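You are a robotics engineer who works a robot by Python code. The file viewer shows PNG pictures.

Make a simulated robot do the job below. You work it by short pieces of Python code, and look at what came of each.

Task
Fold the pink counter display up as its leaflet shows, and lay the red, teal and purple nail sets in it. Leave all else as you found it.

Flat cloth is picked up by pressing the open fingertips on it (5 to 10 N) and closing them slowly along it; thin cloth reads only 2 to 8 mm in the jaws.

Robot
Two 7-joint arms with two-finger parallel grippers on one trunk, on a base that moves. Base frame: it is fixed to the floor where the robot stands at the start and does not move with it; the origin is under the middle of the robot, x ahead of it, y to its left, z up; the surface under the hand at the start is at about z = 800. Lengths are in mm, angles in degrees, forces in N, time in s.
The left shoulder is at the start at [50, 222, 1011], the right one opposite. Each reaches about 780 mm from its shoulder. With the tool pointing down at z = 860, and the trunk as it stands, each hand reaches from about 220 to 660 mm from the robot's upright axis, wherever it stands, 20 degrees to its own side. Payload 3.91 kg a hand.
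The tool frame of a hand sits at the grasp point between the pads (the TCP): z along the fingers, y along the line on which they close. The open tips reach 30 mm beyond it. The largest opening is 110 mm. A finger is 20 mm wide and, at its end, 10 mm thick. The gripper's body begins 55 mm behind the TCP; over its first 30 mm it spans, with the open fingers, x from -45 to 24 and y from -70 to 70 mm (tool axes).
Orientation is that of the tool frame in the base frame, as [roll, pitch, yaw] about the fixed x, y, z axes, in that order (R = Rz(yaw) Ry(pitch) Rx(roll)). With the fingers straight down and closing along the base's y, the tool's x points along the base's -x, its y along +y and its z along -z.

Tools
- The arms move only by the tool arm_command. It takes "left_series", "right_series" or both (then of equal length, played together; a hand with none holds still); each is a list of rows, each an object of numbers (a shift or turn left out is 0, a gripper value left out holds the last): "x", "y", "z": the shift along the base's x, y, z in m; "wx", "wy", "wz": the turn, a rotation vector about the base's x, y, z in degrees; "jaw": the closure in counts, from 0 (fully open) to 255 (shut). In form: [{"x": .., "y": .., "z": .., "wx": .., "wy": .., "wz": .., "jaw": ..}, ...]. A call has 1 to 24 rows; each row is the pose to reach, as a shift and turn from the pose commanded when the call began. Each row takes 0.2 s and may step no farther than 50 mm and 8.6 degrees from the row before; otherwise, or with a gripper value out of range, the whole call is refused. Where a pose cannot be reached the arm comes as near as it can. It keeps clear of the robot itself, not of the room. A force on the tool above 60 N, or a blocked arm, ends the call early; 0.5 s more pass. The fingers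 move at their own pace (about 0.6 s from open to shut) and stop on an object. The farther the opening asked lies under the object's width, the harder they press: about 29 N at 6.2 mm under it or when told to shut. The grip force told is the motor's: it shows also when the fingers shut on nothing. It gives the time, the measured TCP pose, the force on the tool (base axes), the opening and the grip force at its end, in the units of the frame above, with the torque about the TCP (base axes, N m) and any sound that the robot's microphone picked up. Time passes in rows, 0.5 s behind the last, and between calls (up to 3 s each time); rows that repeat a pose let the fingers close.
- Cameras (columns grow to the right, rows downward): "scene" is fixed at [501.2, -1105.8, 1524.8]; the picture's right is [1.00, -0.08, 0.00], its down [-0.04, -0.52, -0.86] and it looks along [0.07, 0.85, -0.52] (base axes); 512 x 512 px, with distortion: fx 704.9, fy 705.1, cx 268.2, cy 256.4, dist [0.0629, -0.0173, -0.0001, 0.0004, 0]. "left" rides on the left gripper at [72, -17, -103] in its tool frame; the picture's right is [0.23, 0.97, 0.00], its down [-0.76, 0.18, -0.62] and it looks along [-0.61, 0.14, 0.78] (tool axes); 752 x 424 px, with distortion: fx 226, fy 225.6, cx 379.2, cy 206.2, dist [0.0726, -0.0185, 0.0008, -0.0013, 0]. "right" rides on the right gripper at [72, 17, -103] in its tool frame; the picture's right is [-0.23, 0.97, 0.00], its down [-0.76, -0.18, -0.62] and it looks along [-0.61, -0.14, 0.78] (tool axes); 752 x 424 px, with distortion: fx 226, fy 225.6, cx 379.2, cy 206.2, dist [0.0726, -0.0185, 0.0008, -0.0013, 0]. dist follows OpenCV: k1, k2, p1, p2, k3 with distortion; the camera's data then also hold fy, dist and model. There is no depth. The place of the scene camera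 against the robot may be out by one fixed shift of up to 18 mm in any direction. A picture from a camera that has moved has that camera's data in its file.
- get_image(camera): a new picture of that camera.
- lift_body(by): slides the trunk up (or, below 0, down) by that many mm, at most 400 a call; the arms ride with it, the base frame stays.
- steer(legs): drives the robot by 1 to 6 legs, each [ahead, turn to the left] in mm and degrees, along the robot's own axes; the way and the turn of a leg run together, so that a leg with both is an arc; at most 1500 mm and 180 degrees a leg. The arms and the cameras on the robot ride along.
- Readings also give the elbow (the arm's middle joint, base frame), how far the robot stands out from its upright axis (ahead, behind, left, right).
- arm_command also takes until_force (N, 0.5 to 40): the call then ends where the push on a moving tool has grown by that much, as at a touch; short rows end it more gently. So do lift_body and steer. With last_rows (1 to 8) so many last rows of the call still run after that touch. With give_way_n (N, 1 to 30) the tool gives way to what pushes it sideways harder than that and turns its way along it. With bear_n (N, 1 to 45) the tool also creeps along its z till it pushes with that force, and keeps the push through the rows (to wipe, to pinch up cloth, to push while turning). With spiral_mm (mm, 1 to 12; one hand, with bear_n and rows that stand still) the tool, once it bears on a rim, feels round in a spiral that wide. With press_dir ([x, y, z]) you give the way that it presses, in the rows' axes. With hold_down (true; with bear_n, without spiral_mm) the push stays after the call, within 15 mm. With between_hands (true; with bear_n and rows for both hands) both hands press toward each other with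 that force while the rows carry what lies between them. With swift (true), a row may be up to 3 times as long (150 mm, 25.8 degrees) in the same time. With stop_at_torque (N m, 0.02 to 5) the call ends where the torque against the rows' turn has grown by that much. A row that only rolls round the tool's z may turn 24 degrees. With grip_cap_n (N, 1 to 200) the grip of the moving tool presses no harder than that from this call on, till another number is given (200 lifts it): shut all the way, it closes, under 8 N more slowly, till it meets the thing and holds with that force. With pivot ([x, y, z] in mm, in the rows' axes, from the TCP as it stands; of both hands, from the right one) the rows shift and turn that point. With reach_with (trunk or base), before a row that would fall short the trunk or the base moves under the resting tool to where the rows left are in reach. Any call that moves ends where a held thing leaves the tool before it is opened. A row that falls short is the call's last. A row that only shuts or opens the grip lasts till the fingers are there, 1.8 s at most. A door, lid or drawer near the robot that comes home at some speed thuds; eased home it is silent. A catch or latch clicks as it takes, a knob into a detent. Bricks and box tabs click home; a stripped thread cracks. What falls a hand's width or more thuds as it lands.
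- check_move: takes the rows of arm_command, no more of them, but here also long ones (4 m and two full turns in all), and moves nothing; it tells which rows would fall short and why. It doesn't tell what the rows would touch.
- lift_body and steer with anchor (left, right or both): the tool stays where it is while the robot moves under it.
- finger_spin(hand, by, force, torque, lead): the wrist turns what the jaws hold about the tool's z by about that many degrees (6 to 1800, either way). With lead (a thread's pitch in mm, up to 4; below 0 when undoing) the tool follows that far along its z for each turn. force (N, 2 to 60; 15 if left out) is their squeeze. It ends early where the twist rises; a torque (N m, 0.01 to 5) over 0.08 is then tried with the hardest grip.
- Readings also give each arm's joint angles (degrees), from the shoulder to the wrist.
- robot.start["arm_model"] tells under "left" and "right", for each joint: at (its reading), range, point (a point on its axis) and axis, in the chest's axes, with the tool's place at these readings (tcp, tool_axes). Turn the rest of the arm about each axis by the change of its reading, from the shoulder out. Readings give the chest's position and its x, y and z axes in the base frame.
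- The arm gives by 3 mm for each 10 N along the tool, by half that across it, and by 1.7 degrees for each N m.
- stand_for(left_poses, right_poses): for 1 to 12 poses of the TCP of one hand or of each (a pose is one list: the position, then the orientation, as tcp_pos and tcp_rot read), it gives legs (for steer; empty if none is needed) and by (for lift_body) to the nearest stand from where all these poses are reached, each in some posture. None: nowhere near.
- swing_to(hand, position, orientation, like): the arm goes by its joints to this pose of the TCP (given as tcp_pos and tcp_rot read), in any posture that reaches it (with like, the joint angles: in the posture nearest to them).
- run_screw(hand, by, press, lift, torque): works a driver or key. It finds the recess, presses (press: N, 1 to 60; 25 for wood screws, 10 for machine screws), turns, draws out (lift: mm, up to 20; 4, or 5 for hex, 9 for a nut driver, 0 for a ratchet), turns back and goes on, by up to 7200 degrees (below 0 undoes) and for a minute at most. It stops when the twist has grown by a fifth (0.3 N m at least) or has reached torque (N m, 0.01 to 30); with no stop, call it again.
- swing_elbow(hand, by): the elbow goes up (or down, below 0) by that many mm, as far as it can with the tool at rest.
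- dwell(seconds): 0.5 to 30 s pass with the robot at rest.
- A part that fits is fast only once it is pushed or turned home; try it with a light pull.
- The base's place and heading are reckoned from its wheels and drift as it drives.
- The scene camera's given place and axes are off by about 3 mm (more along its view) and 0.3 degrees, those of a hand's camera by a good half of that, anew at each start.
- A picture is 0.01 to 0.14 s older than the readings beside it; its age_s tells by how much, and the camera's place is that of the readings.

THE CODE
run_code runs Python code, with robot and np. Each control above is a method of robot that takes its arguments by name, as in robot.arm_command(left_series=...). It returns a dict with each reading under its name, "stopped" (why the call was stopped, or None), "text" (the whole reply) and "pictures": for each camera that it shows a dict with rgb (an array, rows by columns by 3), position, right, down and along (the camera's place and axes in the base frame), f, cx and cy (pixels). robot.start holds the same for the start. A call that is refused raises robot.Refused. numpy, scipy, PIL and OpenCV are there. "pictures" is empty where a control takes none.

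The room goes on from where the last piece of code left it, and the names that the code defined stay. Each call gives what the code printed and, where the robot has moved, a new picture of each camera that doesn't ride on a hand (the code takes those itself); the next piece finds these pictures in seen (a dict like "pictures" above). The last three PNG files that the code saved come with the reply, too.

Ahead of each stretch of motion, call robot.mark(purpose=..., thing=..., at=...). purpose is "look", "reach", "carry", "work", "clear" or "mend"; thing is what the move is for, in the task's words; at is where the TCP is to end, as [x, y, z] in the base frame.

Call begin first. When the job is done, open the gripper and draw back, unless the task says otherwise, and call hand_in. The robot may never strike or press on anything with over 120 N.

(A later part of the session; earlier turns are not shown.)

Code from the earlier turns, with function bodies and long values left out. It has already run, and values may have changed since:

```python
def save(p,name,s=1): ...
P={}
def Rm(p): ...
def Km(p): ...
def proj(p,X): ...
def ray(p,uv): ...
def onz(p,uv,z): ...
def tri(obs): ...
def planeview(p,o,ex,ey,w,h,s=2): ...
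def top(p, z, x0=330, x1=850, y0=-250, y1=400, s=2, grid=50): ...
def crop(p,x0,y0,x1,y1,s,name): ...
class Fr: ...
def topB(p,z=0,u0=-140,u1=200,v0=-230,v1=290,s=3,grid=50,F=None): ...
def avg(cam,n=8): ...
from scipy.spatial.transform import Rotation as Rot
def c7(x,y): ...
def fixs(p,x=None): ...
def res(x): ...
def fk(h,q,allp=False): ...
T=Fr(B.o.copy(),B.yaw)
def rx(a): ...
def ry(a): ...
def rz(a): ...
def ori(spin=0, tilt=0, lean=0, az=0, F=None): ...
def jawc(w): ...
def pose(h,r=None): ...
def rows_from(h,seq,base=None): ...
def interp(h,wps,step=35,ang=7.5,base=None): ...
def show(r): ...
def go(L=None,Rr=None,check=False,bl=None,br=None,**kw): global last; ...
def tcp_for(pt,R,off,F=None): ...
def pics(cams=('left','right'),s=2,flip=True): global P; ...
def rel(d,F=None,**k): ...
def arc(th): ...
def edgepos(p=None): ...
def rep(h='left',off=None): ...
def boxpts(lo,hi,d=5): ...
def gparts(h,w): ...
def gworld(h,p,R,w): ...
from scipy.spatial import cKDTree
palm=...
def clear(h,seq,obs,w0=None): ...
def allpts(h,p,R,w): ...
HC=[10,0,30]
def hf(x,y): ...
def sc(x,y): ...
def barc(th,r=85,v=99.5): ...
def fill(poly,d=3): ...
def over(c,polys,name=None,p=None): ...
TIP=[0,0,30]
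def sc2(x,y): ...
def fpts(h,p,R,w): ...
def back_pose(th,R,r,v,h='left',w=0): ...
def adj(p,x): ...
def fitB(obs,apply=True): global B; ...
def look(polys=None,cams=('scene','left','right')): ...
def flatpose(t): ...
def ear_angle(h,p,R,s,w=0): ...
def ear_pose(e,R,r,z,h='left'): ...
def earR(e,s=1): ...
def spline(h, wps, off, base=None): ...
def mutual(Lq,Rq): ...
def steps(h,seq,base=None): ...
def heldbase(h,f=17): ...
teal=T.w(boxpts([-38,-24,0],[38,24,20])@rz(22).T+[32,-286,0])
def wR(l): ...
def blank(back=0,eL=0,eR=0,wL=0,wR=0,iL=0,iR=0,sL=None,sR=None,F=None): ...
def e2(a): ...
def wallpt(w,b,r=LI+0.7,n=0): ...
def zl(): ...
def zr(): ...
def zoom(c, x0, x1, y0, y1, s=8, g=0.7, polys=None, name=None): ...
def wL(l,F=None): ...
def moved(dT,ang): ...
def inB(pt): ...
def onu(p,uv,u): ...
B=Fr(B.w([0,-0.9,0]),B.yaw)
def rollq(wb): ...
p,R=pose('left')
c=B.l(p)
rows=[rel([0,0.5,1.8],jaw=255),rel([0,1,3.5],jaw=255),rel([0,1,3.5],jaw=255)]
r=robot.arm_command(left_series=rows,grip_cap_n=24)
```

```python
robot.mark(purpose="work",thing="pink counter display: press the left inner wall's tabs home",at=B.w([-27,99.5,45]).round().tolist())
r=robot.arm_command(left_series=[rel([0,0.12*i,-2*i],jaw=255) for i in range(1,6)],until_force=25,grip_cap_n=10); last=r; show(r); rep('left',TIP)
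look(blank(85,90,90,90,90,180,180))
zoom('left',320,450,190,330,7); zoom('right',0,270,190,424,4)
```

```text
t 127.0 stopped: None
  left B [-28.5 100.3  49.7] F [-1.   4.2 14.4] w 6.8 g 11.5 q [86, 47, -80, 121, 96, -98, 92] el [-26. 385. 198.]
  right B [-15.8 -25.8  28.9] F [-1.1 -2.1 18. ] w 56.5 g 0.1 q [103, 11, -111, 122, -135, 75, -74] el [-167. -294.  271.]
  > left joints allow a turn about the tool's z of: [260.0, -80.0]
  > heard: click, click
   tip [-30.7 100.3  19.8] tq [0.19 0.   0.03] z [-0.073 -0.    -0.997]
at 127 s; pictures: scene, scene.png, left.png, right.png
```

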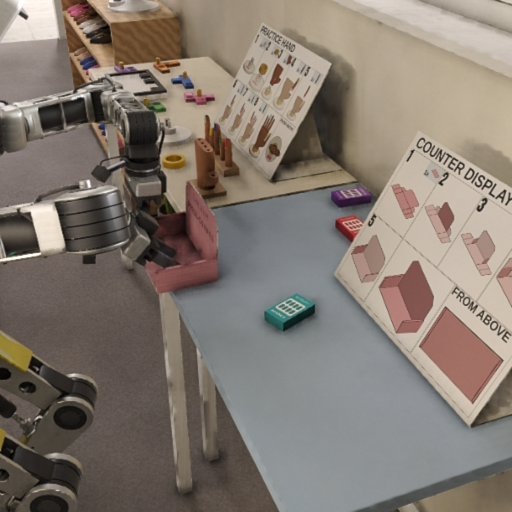

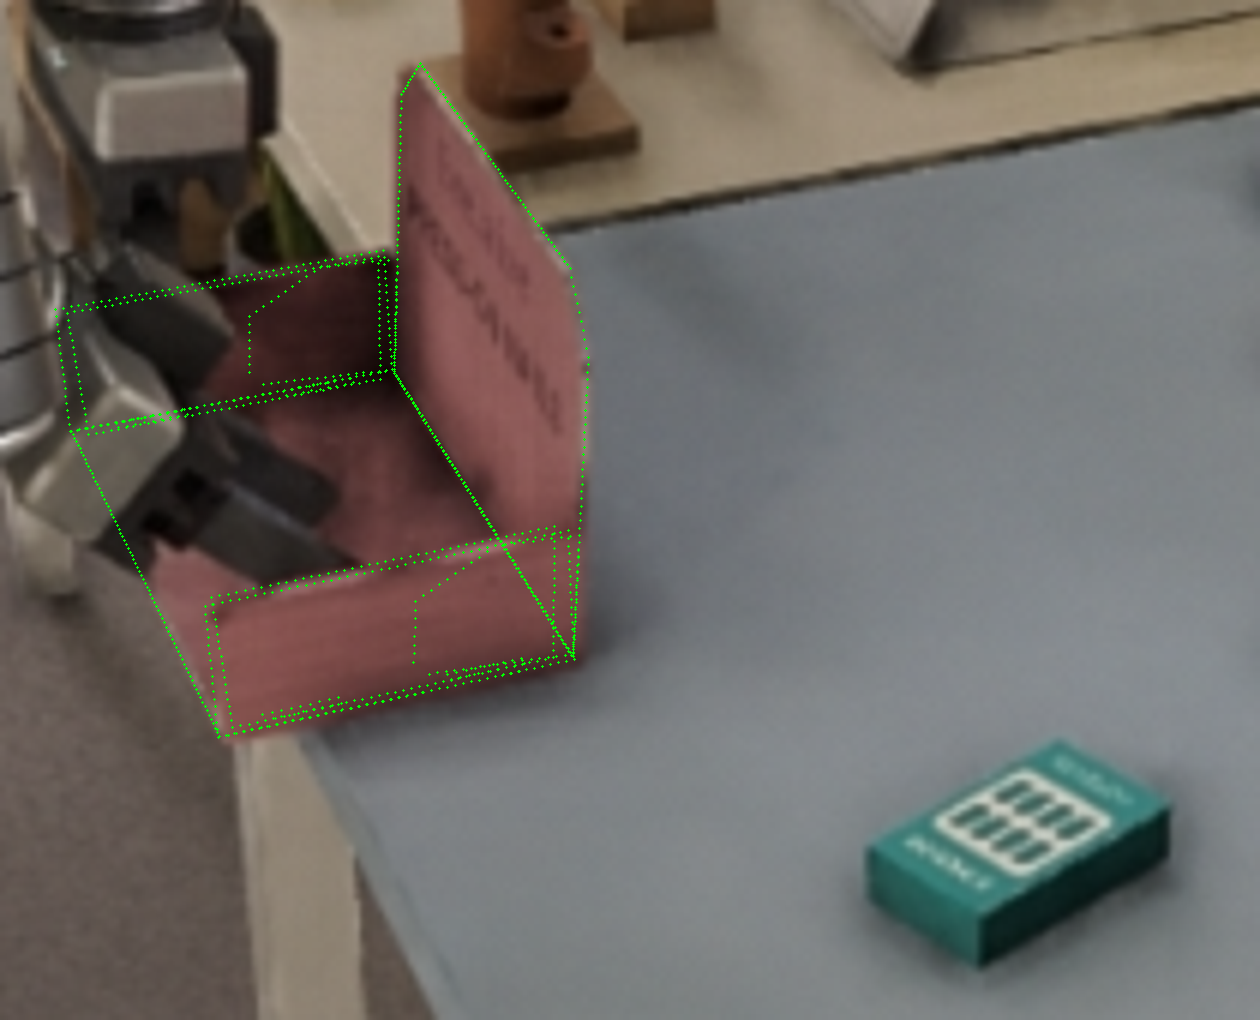

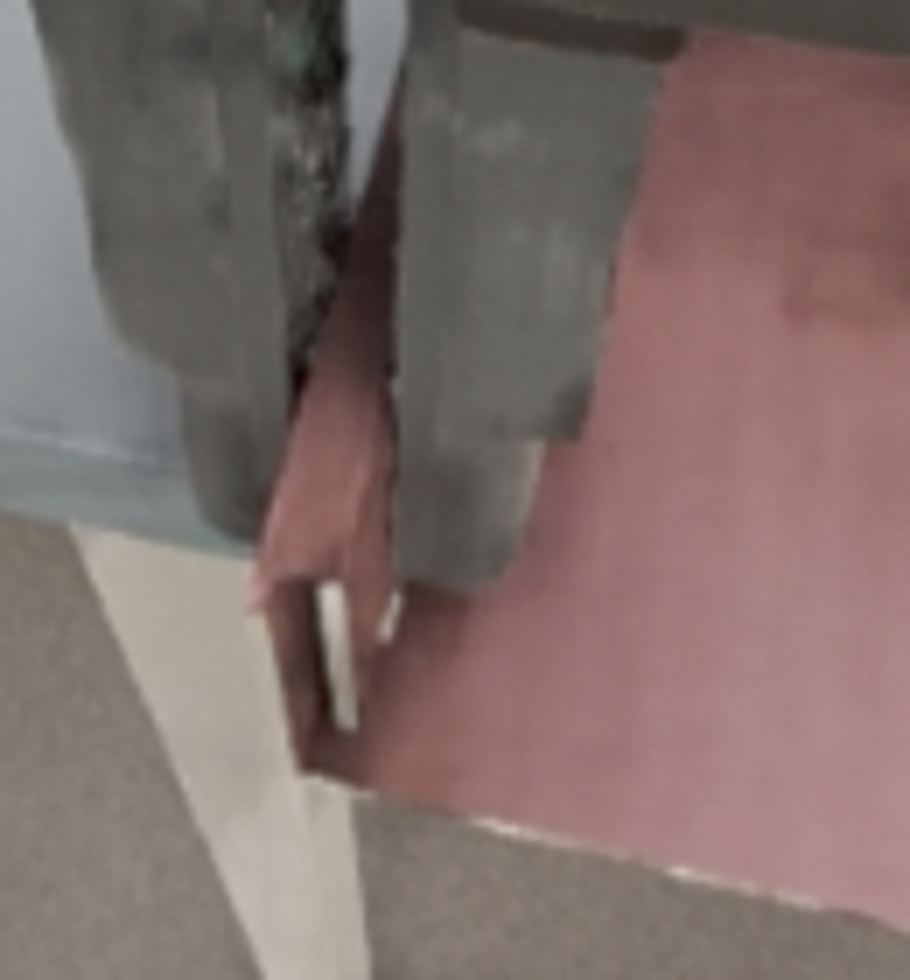

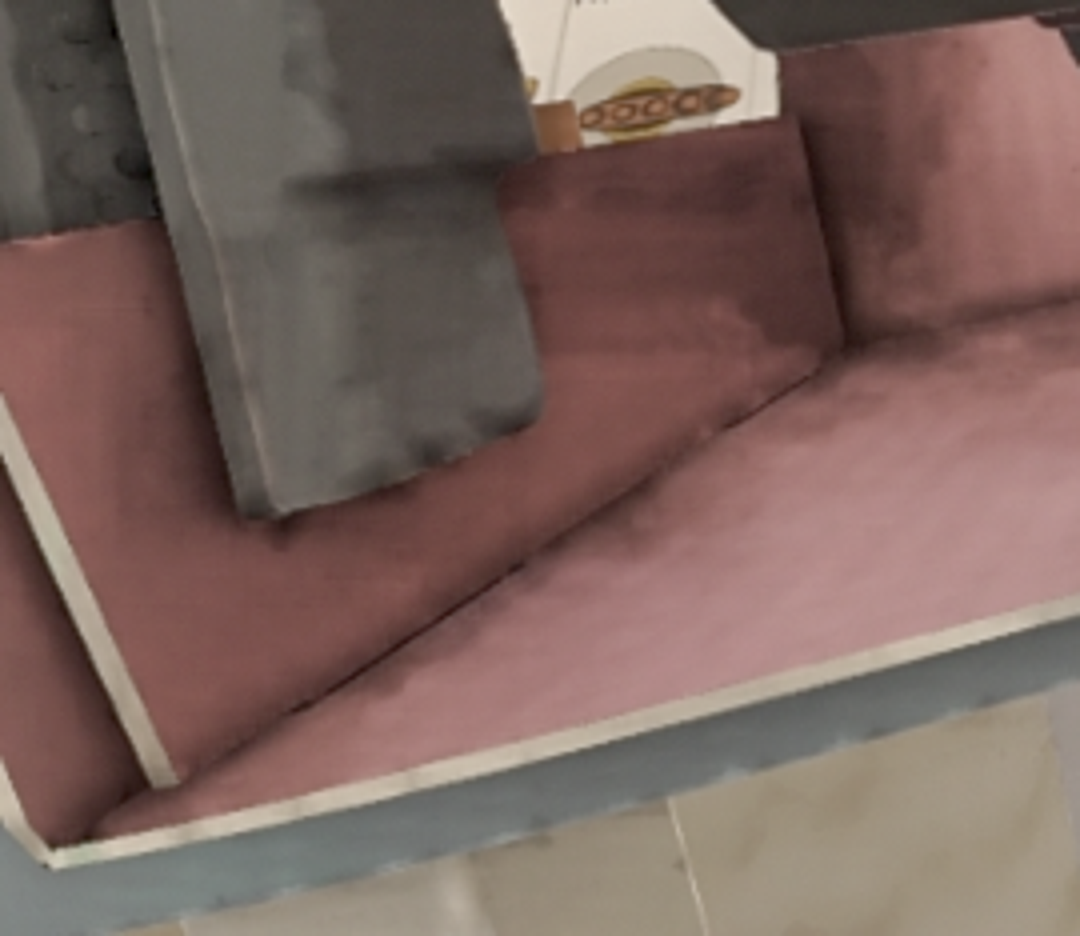

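```python
GC=[0,0,22]
def poselist(p,R): return list(map(float,p))+list(map(float,Rot.from_matrix(R).as_euler('xyz',degrees=True)))
for tilt in (20,28,35,42):
    Rp=ori(tilt=tilt,F=T)
    ps=[poselist(tcp_for(c,Rp,GC,T),Rp) for c in ([341,68,13],[273,-65,13])]
    for q in ps:
        r=robot.stand_for(left_poses=[q]); print(tilt,np.round(q[:3]),r['text'].replace('\n',' | '))
```

```text
20 [801. 291. 834.] legs: [[0.0, -33.7], [270.4, 0.0], [0.0, 18.7]] | by: 0.0
20 [777. 144. 834.] legs: [[0.0, -33.7], [270.4, 0.0], [0.0, 33.7]] | by: 0.0
28 [799. 290. 832.] legs: [[0.0, -26.6], [167.7, 0.0], [0.0, 11.6]] | by: 0.0
28 [774. 143. 832.] legs: [[0.0, -33.7], [270.4, 0.0], [0.0, 33.7]] | by: 0.0
35 [797. 290. 831.] legs: [[0.0, -33.7], [270.4, 0.0], [0.0, 33.7]] | by: 0.0
35 [772. 142. 831.] legs: [[0.0, -26.6], [167.7, 0.0], [0.0, 26.6]] | by: 0.0
42 [795. 289. 829.] legs: [[0.0, -33.7], [270.4, 0.0], [0.0, 33.7]] | by: 0.0
42 [770. 142. 829.] legs: [[0.0, -26.6], [167.7, 0.0], [0.0, 26.6]] | by: 0.0
at 127 s; pictures: scene
```

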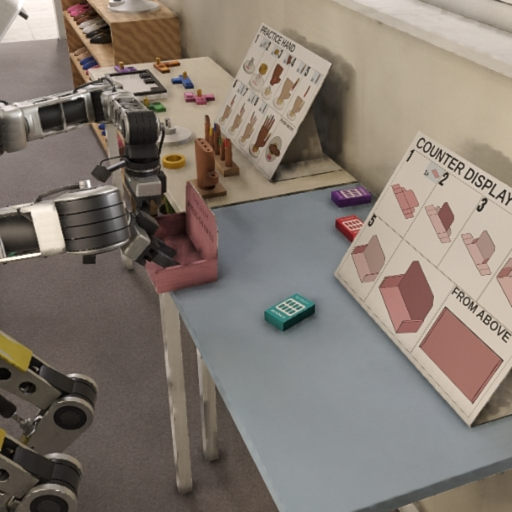

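```python
print(robot.start['arm_model']['left'])
for d in (70,90,110):
  for tilt in (20,28,35):
    Rp=ori(tilt=tilt,F=T); out=[]
    for c in ([341,68,13],[273,-65,13]):
        p=tcp_for(c,Rp,GC,T)-[d,0,0]
        rows=rows_from('left',[(p+[-60,0,130],Rp,None),(p+[0,0,30],Rp,None),(p,Rp,None)])
        t=robot.check_move(left_series=rows)['text']; out.append('ok' if 'every row' in t else t[:150].replace('\n',' | '))
    print(d,tilt,out)
```

```text
{'at': [82.01, 65.56, -56.67, 113.42, 97.72, -115.17, 48.61], 'range': [[-66.0, 170.0], [-23.0, 147.0], [-147.0, 147.0], [2.0, 144.0], [-164.0, 164.0], [-115.0, 115.0], [-172.0, 172.0]], 'point': [[50.0, 157.8, 0.0], [50.0, 222.2, 0.0], [86.6, 303.5, -5.1], [188.5, 486.3, -8.3], [257.8, 437.7, 33.3], [375.0, 304.7, 116.5], [375.0, 304.7, 61.5]], 'axis': [[0.0, -1.0, 0.0], [0.139, 0.0, 0.9903], [-0.4097, -0.9104, 0.0575], [0.3793, -0.2273, -0.8969], [-0.5985, 0.679, -0.4252], [-0.7502, -0.6612, 0.0], [0.0001, 0.0, 1.0]], 'slides': [False, False, False, False, False, False, False], 'tcp': [375.0, 304.7, -73.5], 'tool_axes': [[-1.0, -0.0001, 0.0001], [-0.0001, 1.0, 0.0], [-0.0001, 0.0, -1.0]]}
70 20 ['left hand would fall short: row 2, 3 (row 2: the arm is stretched; short by 87.0 mm and 0.0 degrees; no clear posture reaches the last pose from here;', 'left hand would fall short: row 2, 3 (row 2: the arm is stretched; short by 39.0 mm and 0.0 degrees; no clear posture reaches the last pose from here;']
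70 28 ['left hand would fall short: row 2, 3 (row 2: the arm is stretched; short by 18.0 mm and 0.0 degrees; no clear posture reaches the last pose from here;', 'ok']
70 35 ['ok', 'ok']
90 20 ['left hand would fall short: row 2, 3 (row 2: the arm is stretched; short by 35.0 mm and 0.0 degrees; no clear posture reaches the last pose from here;', 'ok']
90 28 ['ok', 'ok']
90 35 ['ok', 'ok']
110 20 ['ok', 'ok']
110 28 ['ok', 'ok']
110 35 ['ok', 'ok']
at 127 s; pictures: scene
```

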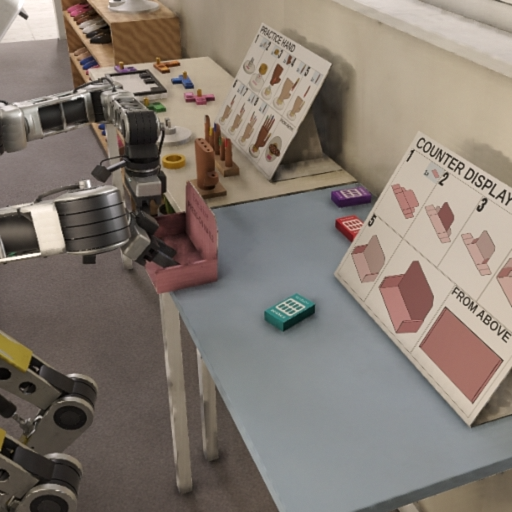

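```python
BF=Fr(T.w([-5,-8,0]),T.yaw)
def tst(h,seq,d,up):
    rows=rows_from(h,[(p-[d,0,up],R,None) for p,R in seq])
    t=robot.check_move(**{h+'_series':rows})['text']; return 'ok' if 'every row' in t else t[26:130].replace('\n',' | ')
for d,up,tilt in [(100,70,24),(100,70,28),(110,70,22),(110,70,26),(110,0,22)]:
    Rp=ori(tilt=tilt,F=T); out=[]
    for c,F_ in (([341,68,13],T),([273,-65,13],T),([8,48,14],BF),([26,-34,14],BF)):
        p=tcp_for(c,Rp,GC,F_); out.append(tst('left',[(p+[0,0,130]-(60*T.R[:,0] if F_ is T else 0),Rp),(p+[0,0,30],Rp),(p,Rp)],d,up))
    print(d,up,tilt,out)
print(T.l(teal).min(0),T.l(teal).max(0))
for d,up in [(0,0),(105,70)]:
    R1=ori(az=-68,tilt=0,F=T); R2=ori(tilt=0,F=T)
    p1=tcp_for([32,-286,13],R1,GC,T); p2=tcp_for([-25,-34,14],R2,GC,BF)
    print(d,tst('right',[(p1+[0,0,80],R1),(p1,R1),(p1+[0,0,80],R1),(p2+[0,0,80],R2),(p2,R2)],d,up))
```

```text
100 70 24 ['ok', 'ok', 'ok', ': row 1, 2, 3 (row 1: the arm would meet the other arm; short by 24.0 mm and 6.0 degrees; the last pose ']
100 70 28 ['ok', 'ok', 'ok', ': row 1, 2, 3 (row 1: the arm would meet the other arm; short by 36.0 mm and 10.0 degrees; the last pose']
110 70 22 ['ok', 'ok', 'ok', ': row 1, 2, 3 (row 1: the arm would meet the other arm; short by 22.0 mm and 6.0 degrees; the last pose ']
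110 70 26 ['ok', 'ok', 'ok', ': row 1, 2, 3 (row 1: the arm would meet the other arm; short by 31.0 mm and 10.0 degrees; the last pose']
110 0 22 ['ok', 'ok', 'ok', ': row 2, 3 (row 2: the arm would meet the other arm; short by 45.0 mm and 0.0 degrees; the last pose is ']
[ -12.22354472 -322.48746306    0.        ] [  76.22354472 -249.51253694   20.        ]
0 ok
105 t: row 5 (row 5: the arm would meet the other arm; short by 54.0 mm and 0.0 degrees; the last pose is in
at 127 s; pictures: scene
```

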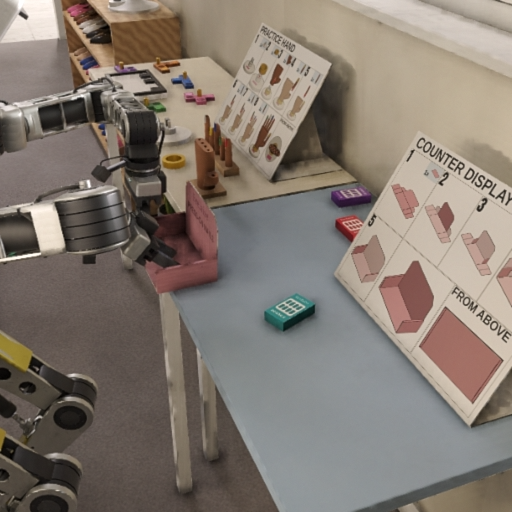

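```python
pL,RL=pose('left'); bl=(pL+[0,0,-4.9],RL); br=heldbase('right',18)
dS=T.w([-6,-9,0])-B.o; print(dS@B.R)
Lq=[(pL+dS*t+[0,0,-0.3 if i else -2.5],RL,None) for i,t in enumerate([0,0,0,0.04,0.14,0.29,0.46,0.63,0.78,0.90,0.97,1])]
RA=spline('right',[(2,[-4,-26,11],ori(tilt=43),56),(5,[-32,-32,48],ori(tilt=31),56),(8,[-34,-96,74],ori(tilt=18,az=-9),66),(12,[-6,-172,74],ori(tilt=6,az=-32),86),(18,[30,-220,55],ori(tilt=0,az=-66),100)],HC,base=br)
Rq=RA[:12]
steps('right',RA,br); mutual(Lq,Rq)
b0=blank(87,90,90,90,90,180,180)
for i in range(0,12):
    off=Lq[max(i-1,0)][0]-pL; w=Rq[i][2]
    pts=np.vstack([fill(b0[k]) for k in ('inR','outR','back')])+off
    print(i,round(cKDTree(pts).query(allpts('right',Rq[i][0],Rq[i][1],w))[0].min()),end=' ; ')
clear('right',RA,{'teal':teal}); clear('left',Lq,{'palm':palm})
r=go(Lq,RA,check=True,bl=bl,br=br)
```

```text
[101.615966    16.28503683   0.        ]
max step 28 6.5 rows 18
mutual [12, 12, 13, 16, 25, 43, 73, 102, 123, 146, 164, 166]
0 23 ; 1 25 ; 2 24 ; 3 24 ; 4 24 ; 5 12 ; 6 25 ; 7 39 ; 8 34 ; 9 33 ; 10 43 ; 11 53 ; {'f+/table': (2.5, 0), 'f-/table': (2.5, 0)}
{'f+/table': (16.5, 0), 'f-/table': (16.5, 0)}
every row is in reach
at 127 s; pictures: scene
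```

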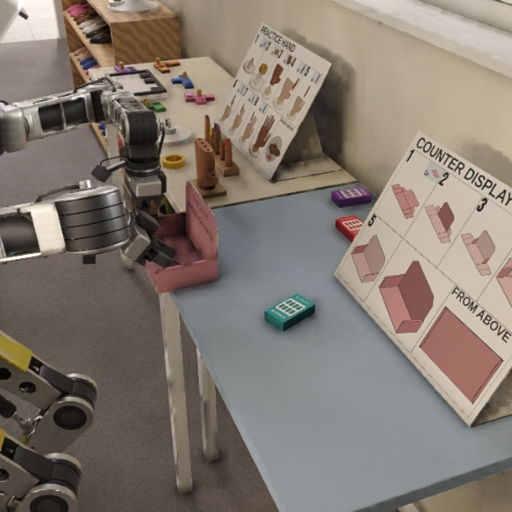

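```python
RA=spline('right',[(1,[-2.5,-26,4],ori(tilt=44),56),(2,[-5,-30,13],ori(tilt=43),50),(5,[-32,-40,54],ori(tilt=31),50),(8,[-34,-98,76],ori(tilt=18,az=-9),66),(12,[-6,-172,74],ori(tilt=6,az=-32),86),(18,[30,-220,55],ori(tilt=0,az=-66),100)],HC,base=br)
Rq=RA[:12]; mutual(Lq,Rq)
robot.mark(purpose='carry',thing='pink counter display',at=Lq[-1][0].tolist())
go(Lq,Rq,bl=bl,br=br)
B=Fr(B.o+dS,B.yaw); rep('left',TIP)
look(blank(87,90,90,90,90,180,180))
```

```text
mutual [12, 16, 19, 23, 32, 50, 77, 104, 124, 146, 164, 166]
t 129.8 stopped: None
  left B [ 74.5 113.3  49.6] F [-1.2 -0.1  4.7] w 6.2 g 10.3 q [86, 46, -79, 99, 93, -100, 71] el [-23. 379. 202.]
  right B [  -1.7 -175.7  101.8] F [-0.1  0.3 -0.5] w 86.2 g 0.0 q [109, 29, -100, 97, -80, 87, -99] el [-225. -369.  295.]
  > left joints allow a turn about the tool's z of: [240.0, -100.0]
  > right joints allow a turn about the tool's z of: [290.0, -70.0]
   tip [-29.5  97.   19.7] tq [ 0.04  0.01 -0.01] z [-0.08  -0.002 -0.997]
at 130 s; pictures: scene, scene.png, left.png, right.png
```

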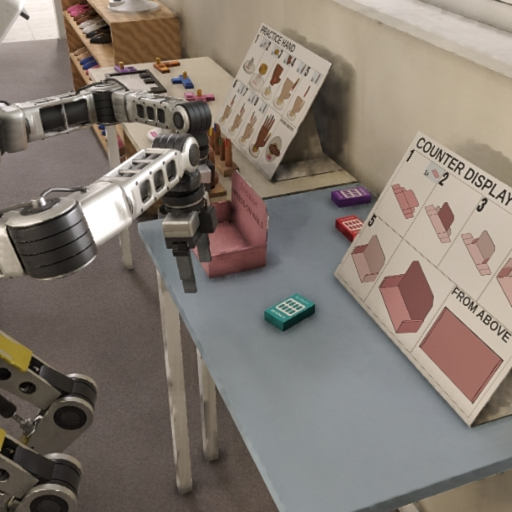

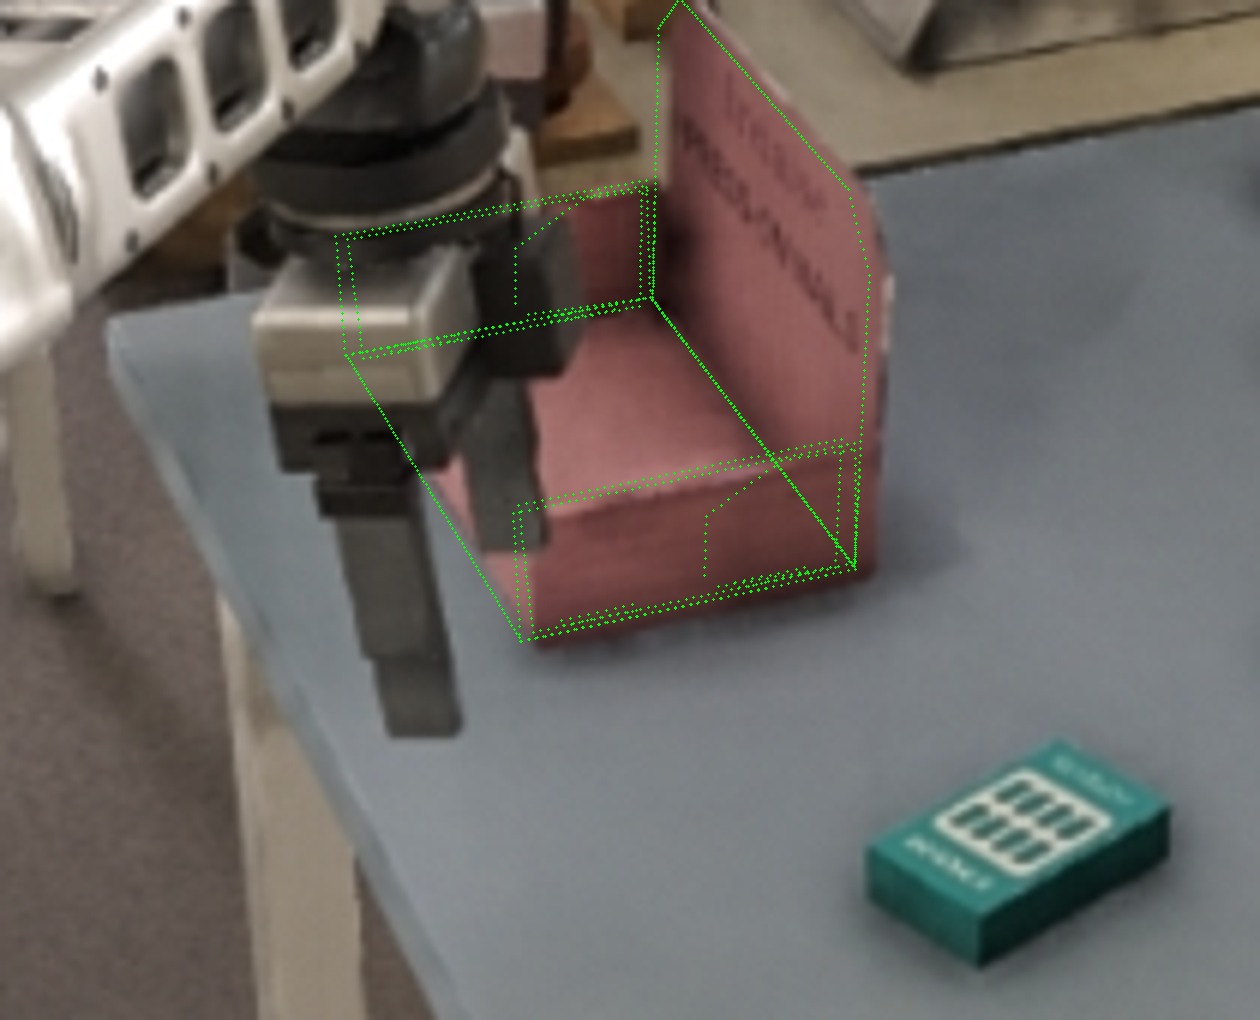

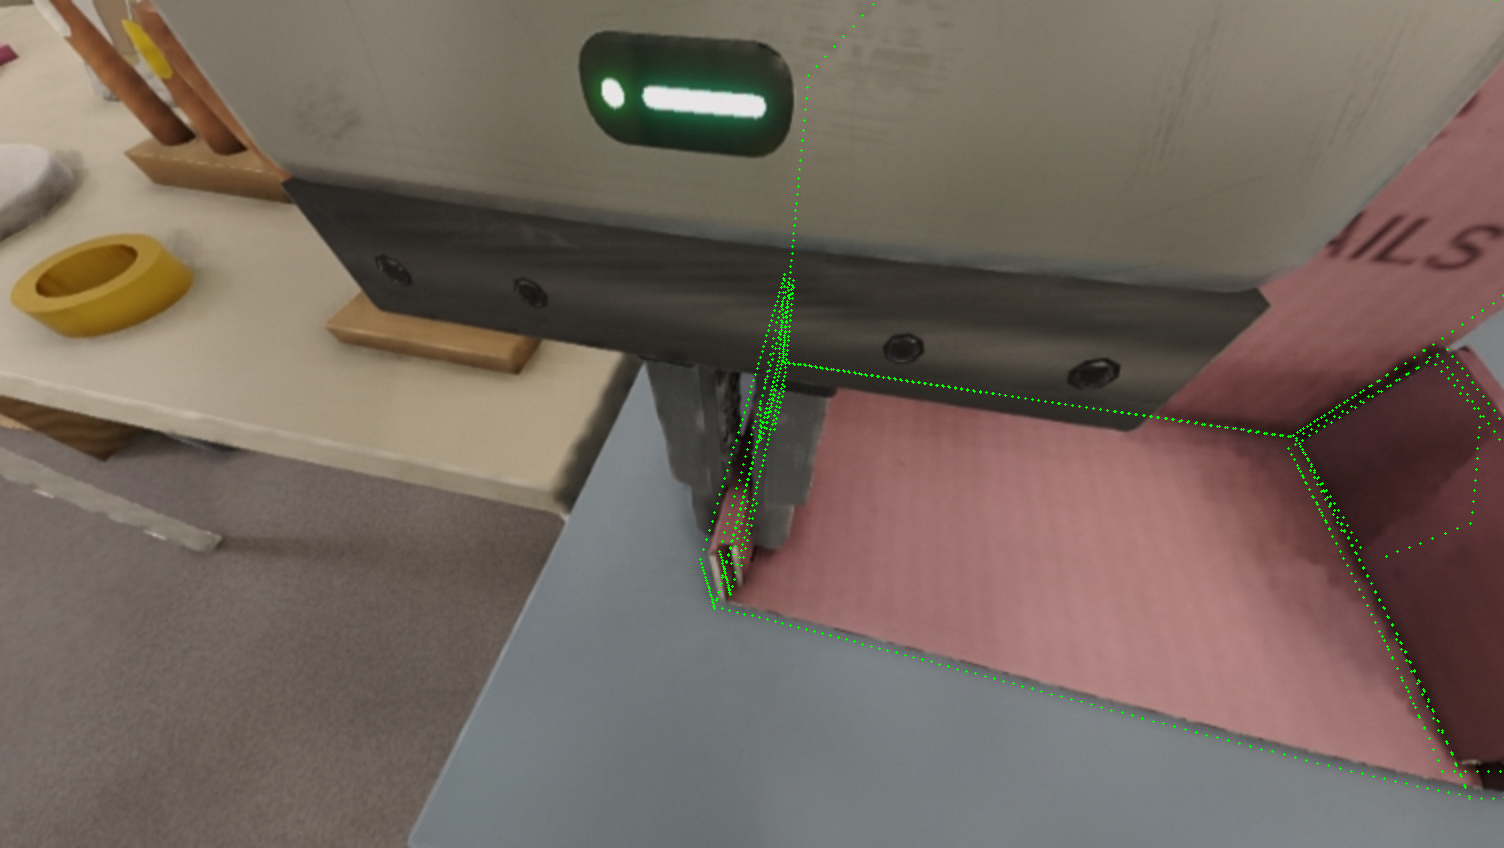

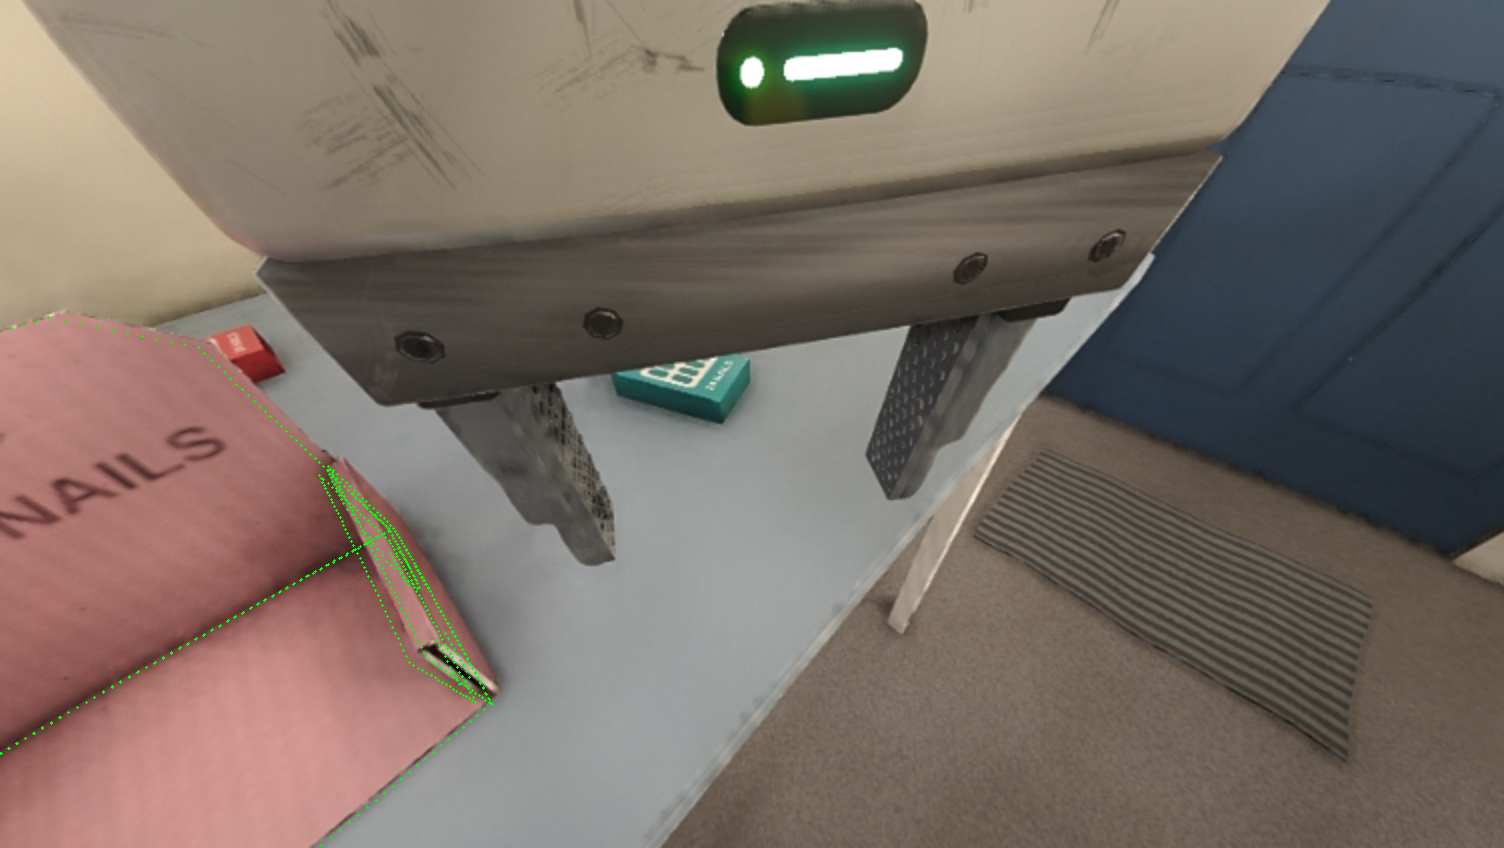

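```python
B=Fr(B.w([2,-2.7,0]),B.yaw)
print('leaflet2 corners',[T.l(onz(P['scene'],uv,800)).round() for uv in [(272,181),(213,133),(332,160)]])
c=B.l(pose('left')[0]+pose('left')[1]@TIP)
Lq=spline('left',[(1,c+[0,0,1.5],wL(0),24),(2,c+[0,0,5],wL(0),24),(4,c+[0,0,45],wL(0),24),(7,[-22,70,98],ori(tilt=10),96)],TIP)
Rq=RA[12:]
bp=blank(87,90,90,90,90,180,180); box=np.vstack([fill(bp[k]) for k in ('inL','outL','inR','outR','back')])
clear('left',Lq,{'box':box,'palm':palm}); clear('right',Rq,{'box':box,'teal':teal}); mutual(Lq,Rq); steps('left',Lq); steps('right',Rq)
for h,q in (('left',Lq[-1]),('right',Rq[-1])):
    clear(h,[(q[0]+[d,0,70],q[1],q[2]) for d in range(0,120,10)],{'box':box,'palm':palm,'teal':teal})
r=go(Lq,Rq,check=True)
if 'every row is in reach' in r['text']:
    robot.mark(purpose='clear',thing='pink counter display',at=Lq[-1][0].tolist())
    go(Lq,Rq); rep('left',TIP); rep('right',TIP)
    look(bp)
```

```text
leaflet2 corners [array([214., 235.,   0.]), array([180., 583.,   0.]), array([403., 292.,   0.])]
{'f+/box': (12.2, 2), 'f+/table': (20.5, 0), 'f-/box': (8.8, 0), 'f-/table': (20.5, 0), 'body/box': (42.9, 0)}
{}
mutual [165, 168, 173, 176, 167, 155, 140]
max step 22 4.7 rows 7
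max step 15 5.8 rows 6
{'f+/box': (40.7, 10), 'f-/box': (39.4, 10)}
{}
every row is in reach
t 132.3 stopped: None
  left B [-28.5  72.7 126.4] F [-0.2 -0.3  0.2] w 95.5 g 0.0 q [96, 42, -78, 104, 88, -103, 80] el [-121.  347.  237.]
  right B [ -69.2 -241.6   85.7] F [ 0.  -0.3  0.4] w 100.5 g 0.1 q [107, 28, -103, 80, -75, 88, -82] el [-322. -377.  285.]
  > left joints allow a turn about the tool's z of: [250.0, -90.0]
  > right joints allow a turn about the tool's z of: [270.0, -90.0]
   tip [-23.1  72.6  96.9] tq [0.03 0.01 0.  ] z [ 0.181 -0.002 -0.984]
   tip [ -69.4 -241.8   55.7] tq [-0.02  0.02  0.  ] z [-0.007 -0.005 -1.   ]
at 132 s; pictures: scene, scene.png, left.png, right.png
```

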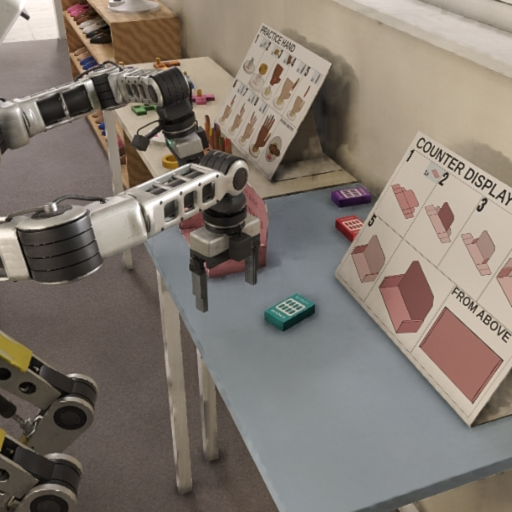

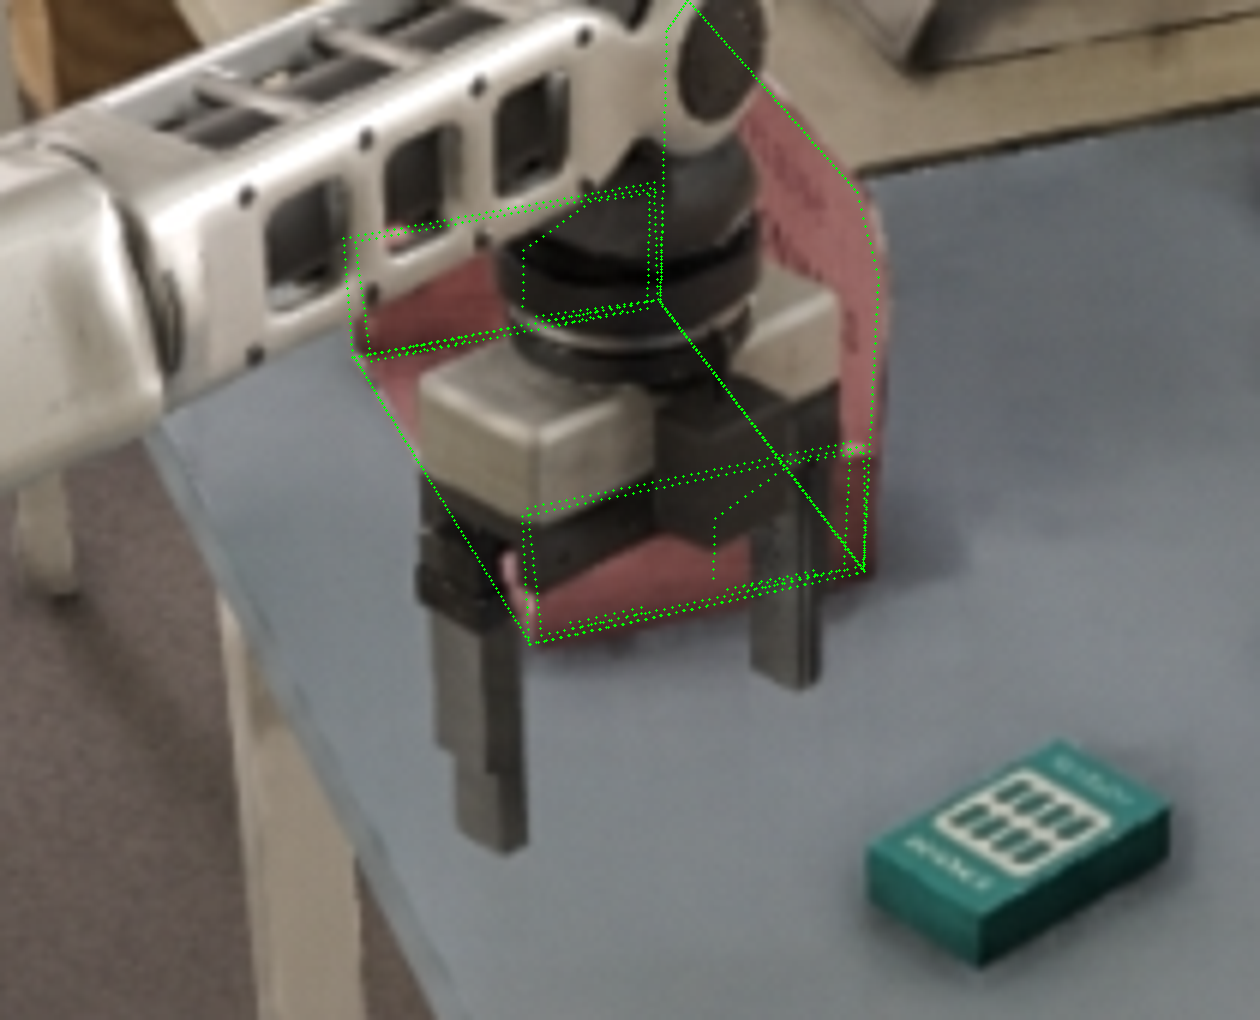

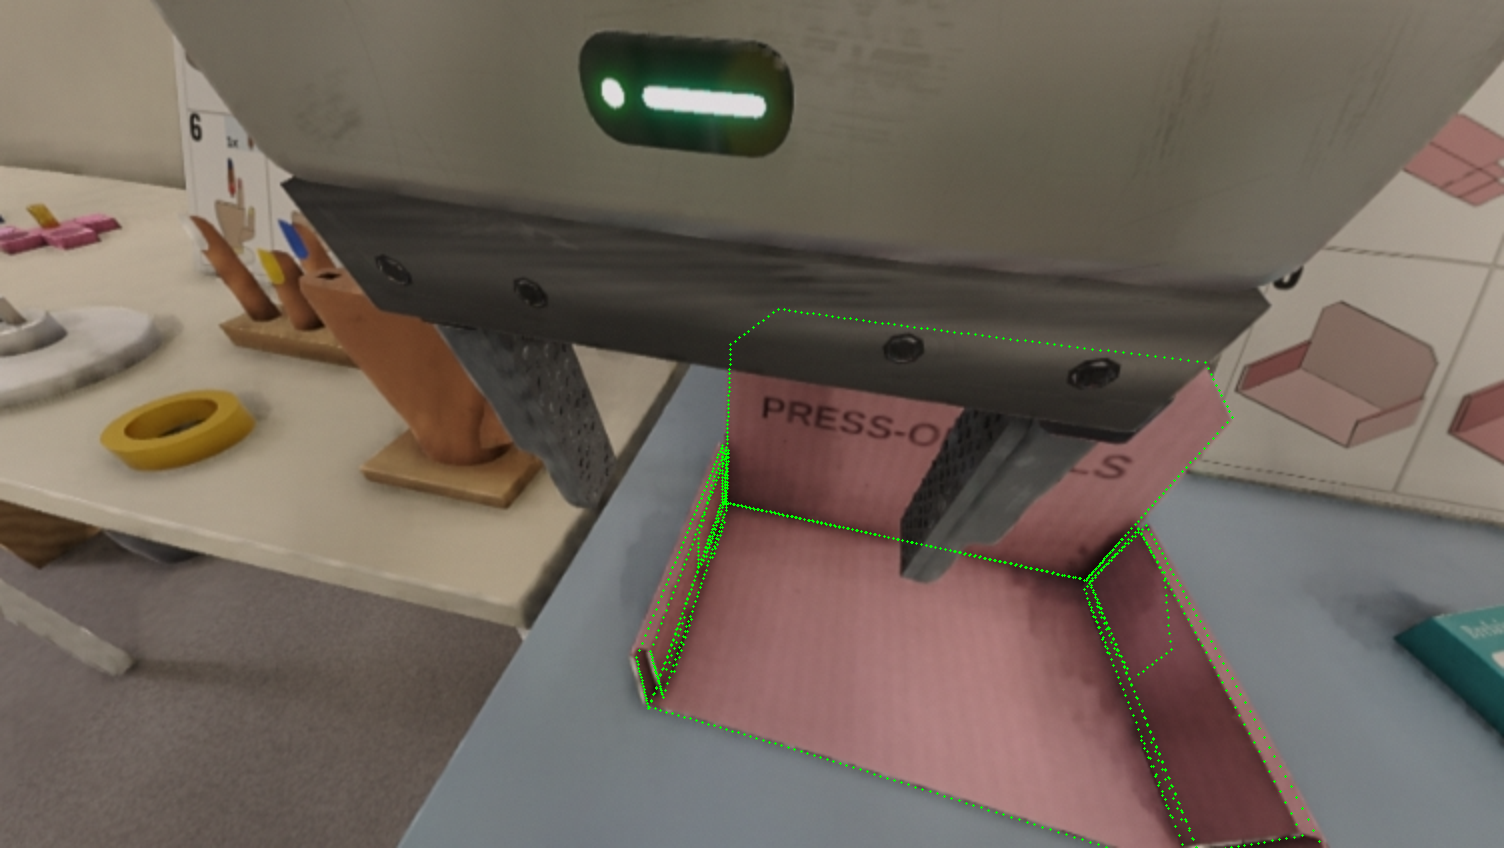

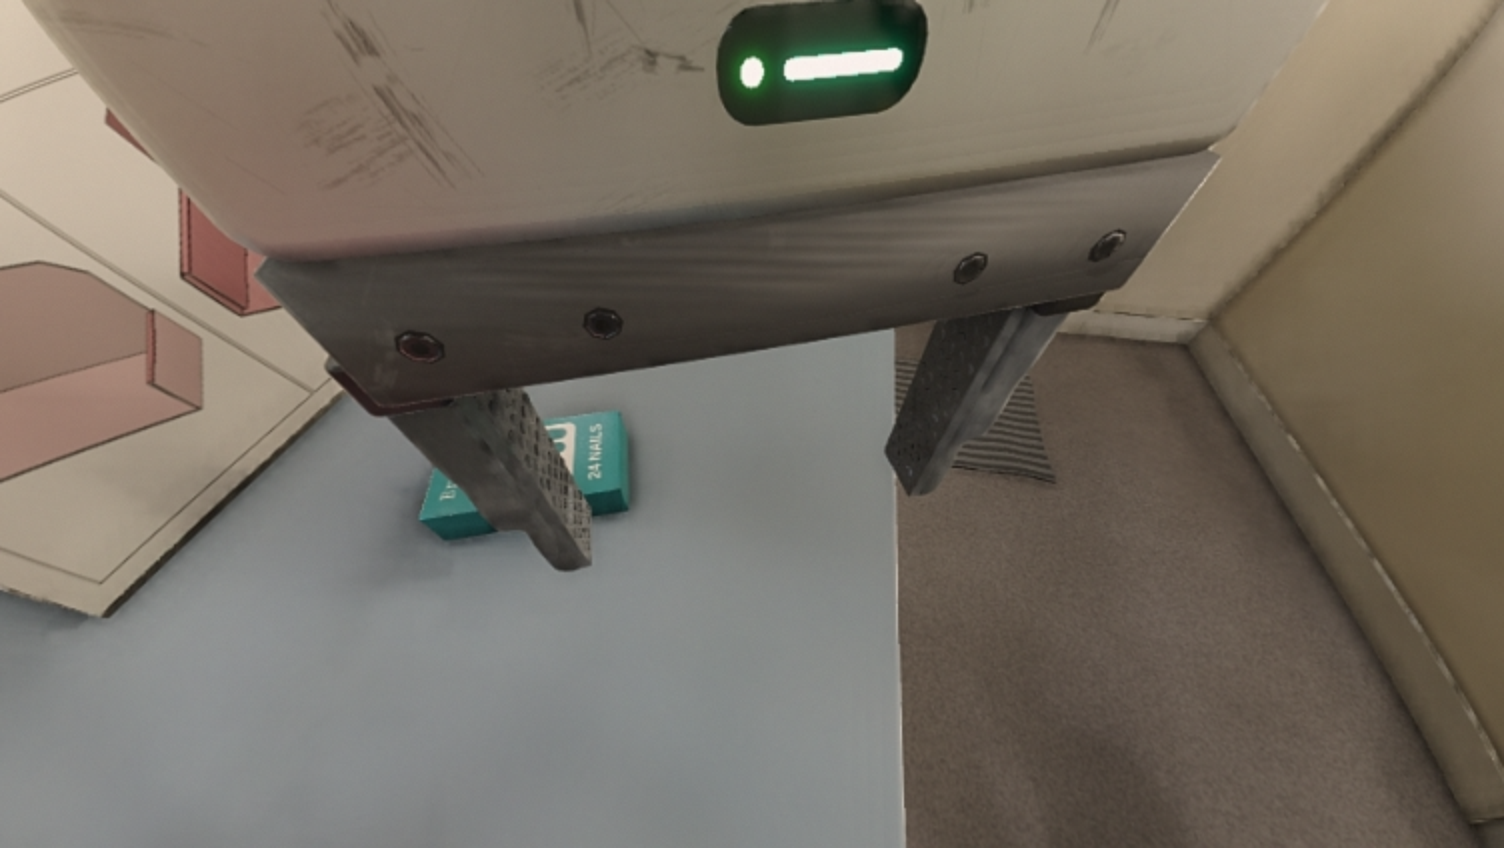

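```python
print('leaflet',T.l(onz(P['right'],hf(105,617),800)).round(),T.l(onz(P['right'],hf(345,392),800)).round())
robot.mark(purpose='reach',thing='red nail set',at=(pose('left')[0]+[105,0,70]).tolist())
r=robot.lift_body(by=70); last=r; show(r); rep('left',TIP)
if B.l(pose('left')[0])[2]>185:
    r=robot.steer(legs=[[105,0]]); last=r; show(r); rep('left',TIP); print([l for l in r['text'].split('\n') if l.startswith(('robot','chest p'))])
look(blank(87,90,90,90,90,180,180))
```

```text
leaflet [ 166. -193.    0.] [ 165. -315.    0.]
t 133.7 stopped: None
  left B [-28.   72.3 194.9] F [ 0.1  0.4 -0.3] w 95.5 g 0.1 q [96, 42, -78, 104, 88, -102, 80] el [-119.  344.  308.]
  right B [ -69.3 -241.2  154.6] F [-0.6  0.2 -0.6] w 100.5 g 0.1 q [106, 28, -103, 80, -75, 88, -82] el [-322. -378.  353.]
   tip [-22.6  72.2 165.4] tq [-0.04  0.04  0.01] z [ 0.181 -0.002 -0.984]
t 135.4 stopped: None
  left B [ 70.9  38.9 196. ] F [-0.5 -0.2  0.3] w 95.5 g 0.1 q [96, 42, -78, 104, 88, -103, 80] el [-17. 310. 306.]
  right B [  29.3 -276.2  155.3] F [ 0.1 -0.6 -0.5] w 100.5 g 0.1 q [106, 28, -103, 80, -75, 88, -82] el [-222. -410.  353.]
   tip [ 76.3  38.9 166.5] tq [-0.    0.05 -0.02] z [ 0.181 -0.002 -0.984]
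['robot x, y, heading: [103.3, -1.5, -0.0]', 'chest position: [104.4, -0.4, 1080.9]']
at 135 s; pictures: scene, scene.png, left.png, right.png
```

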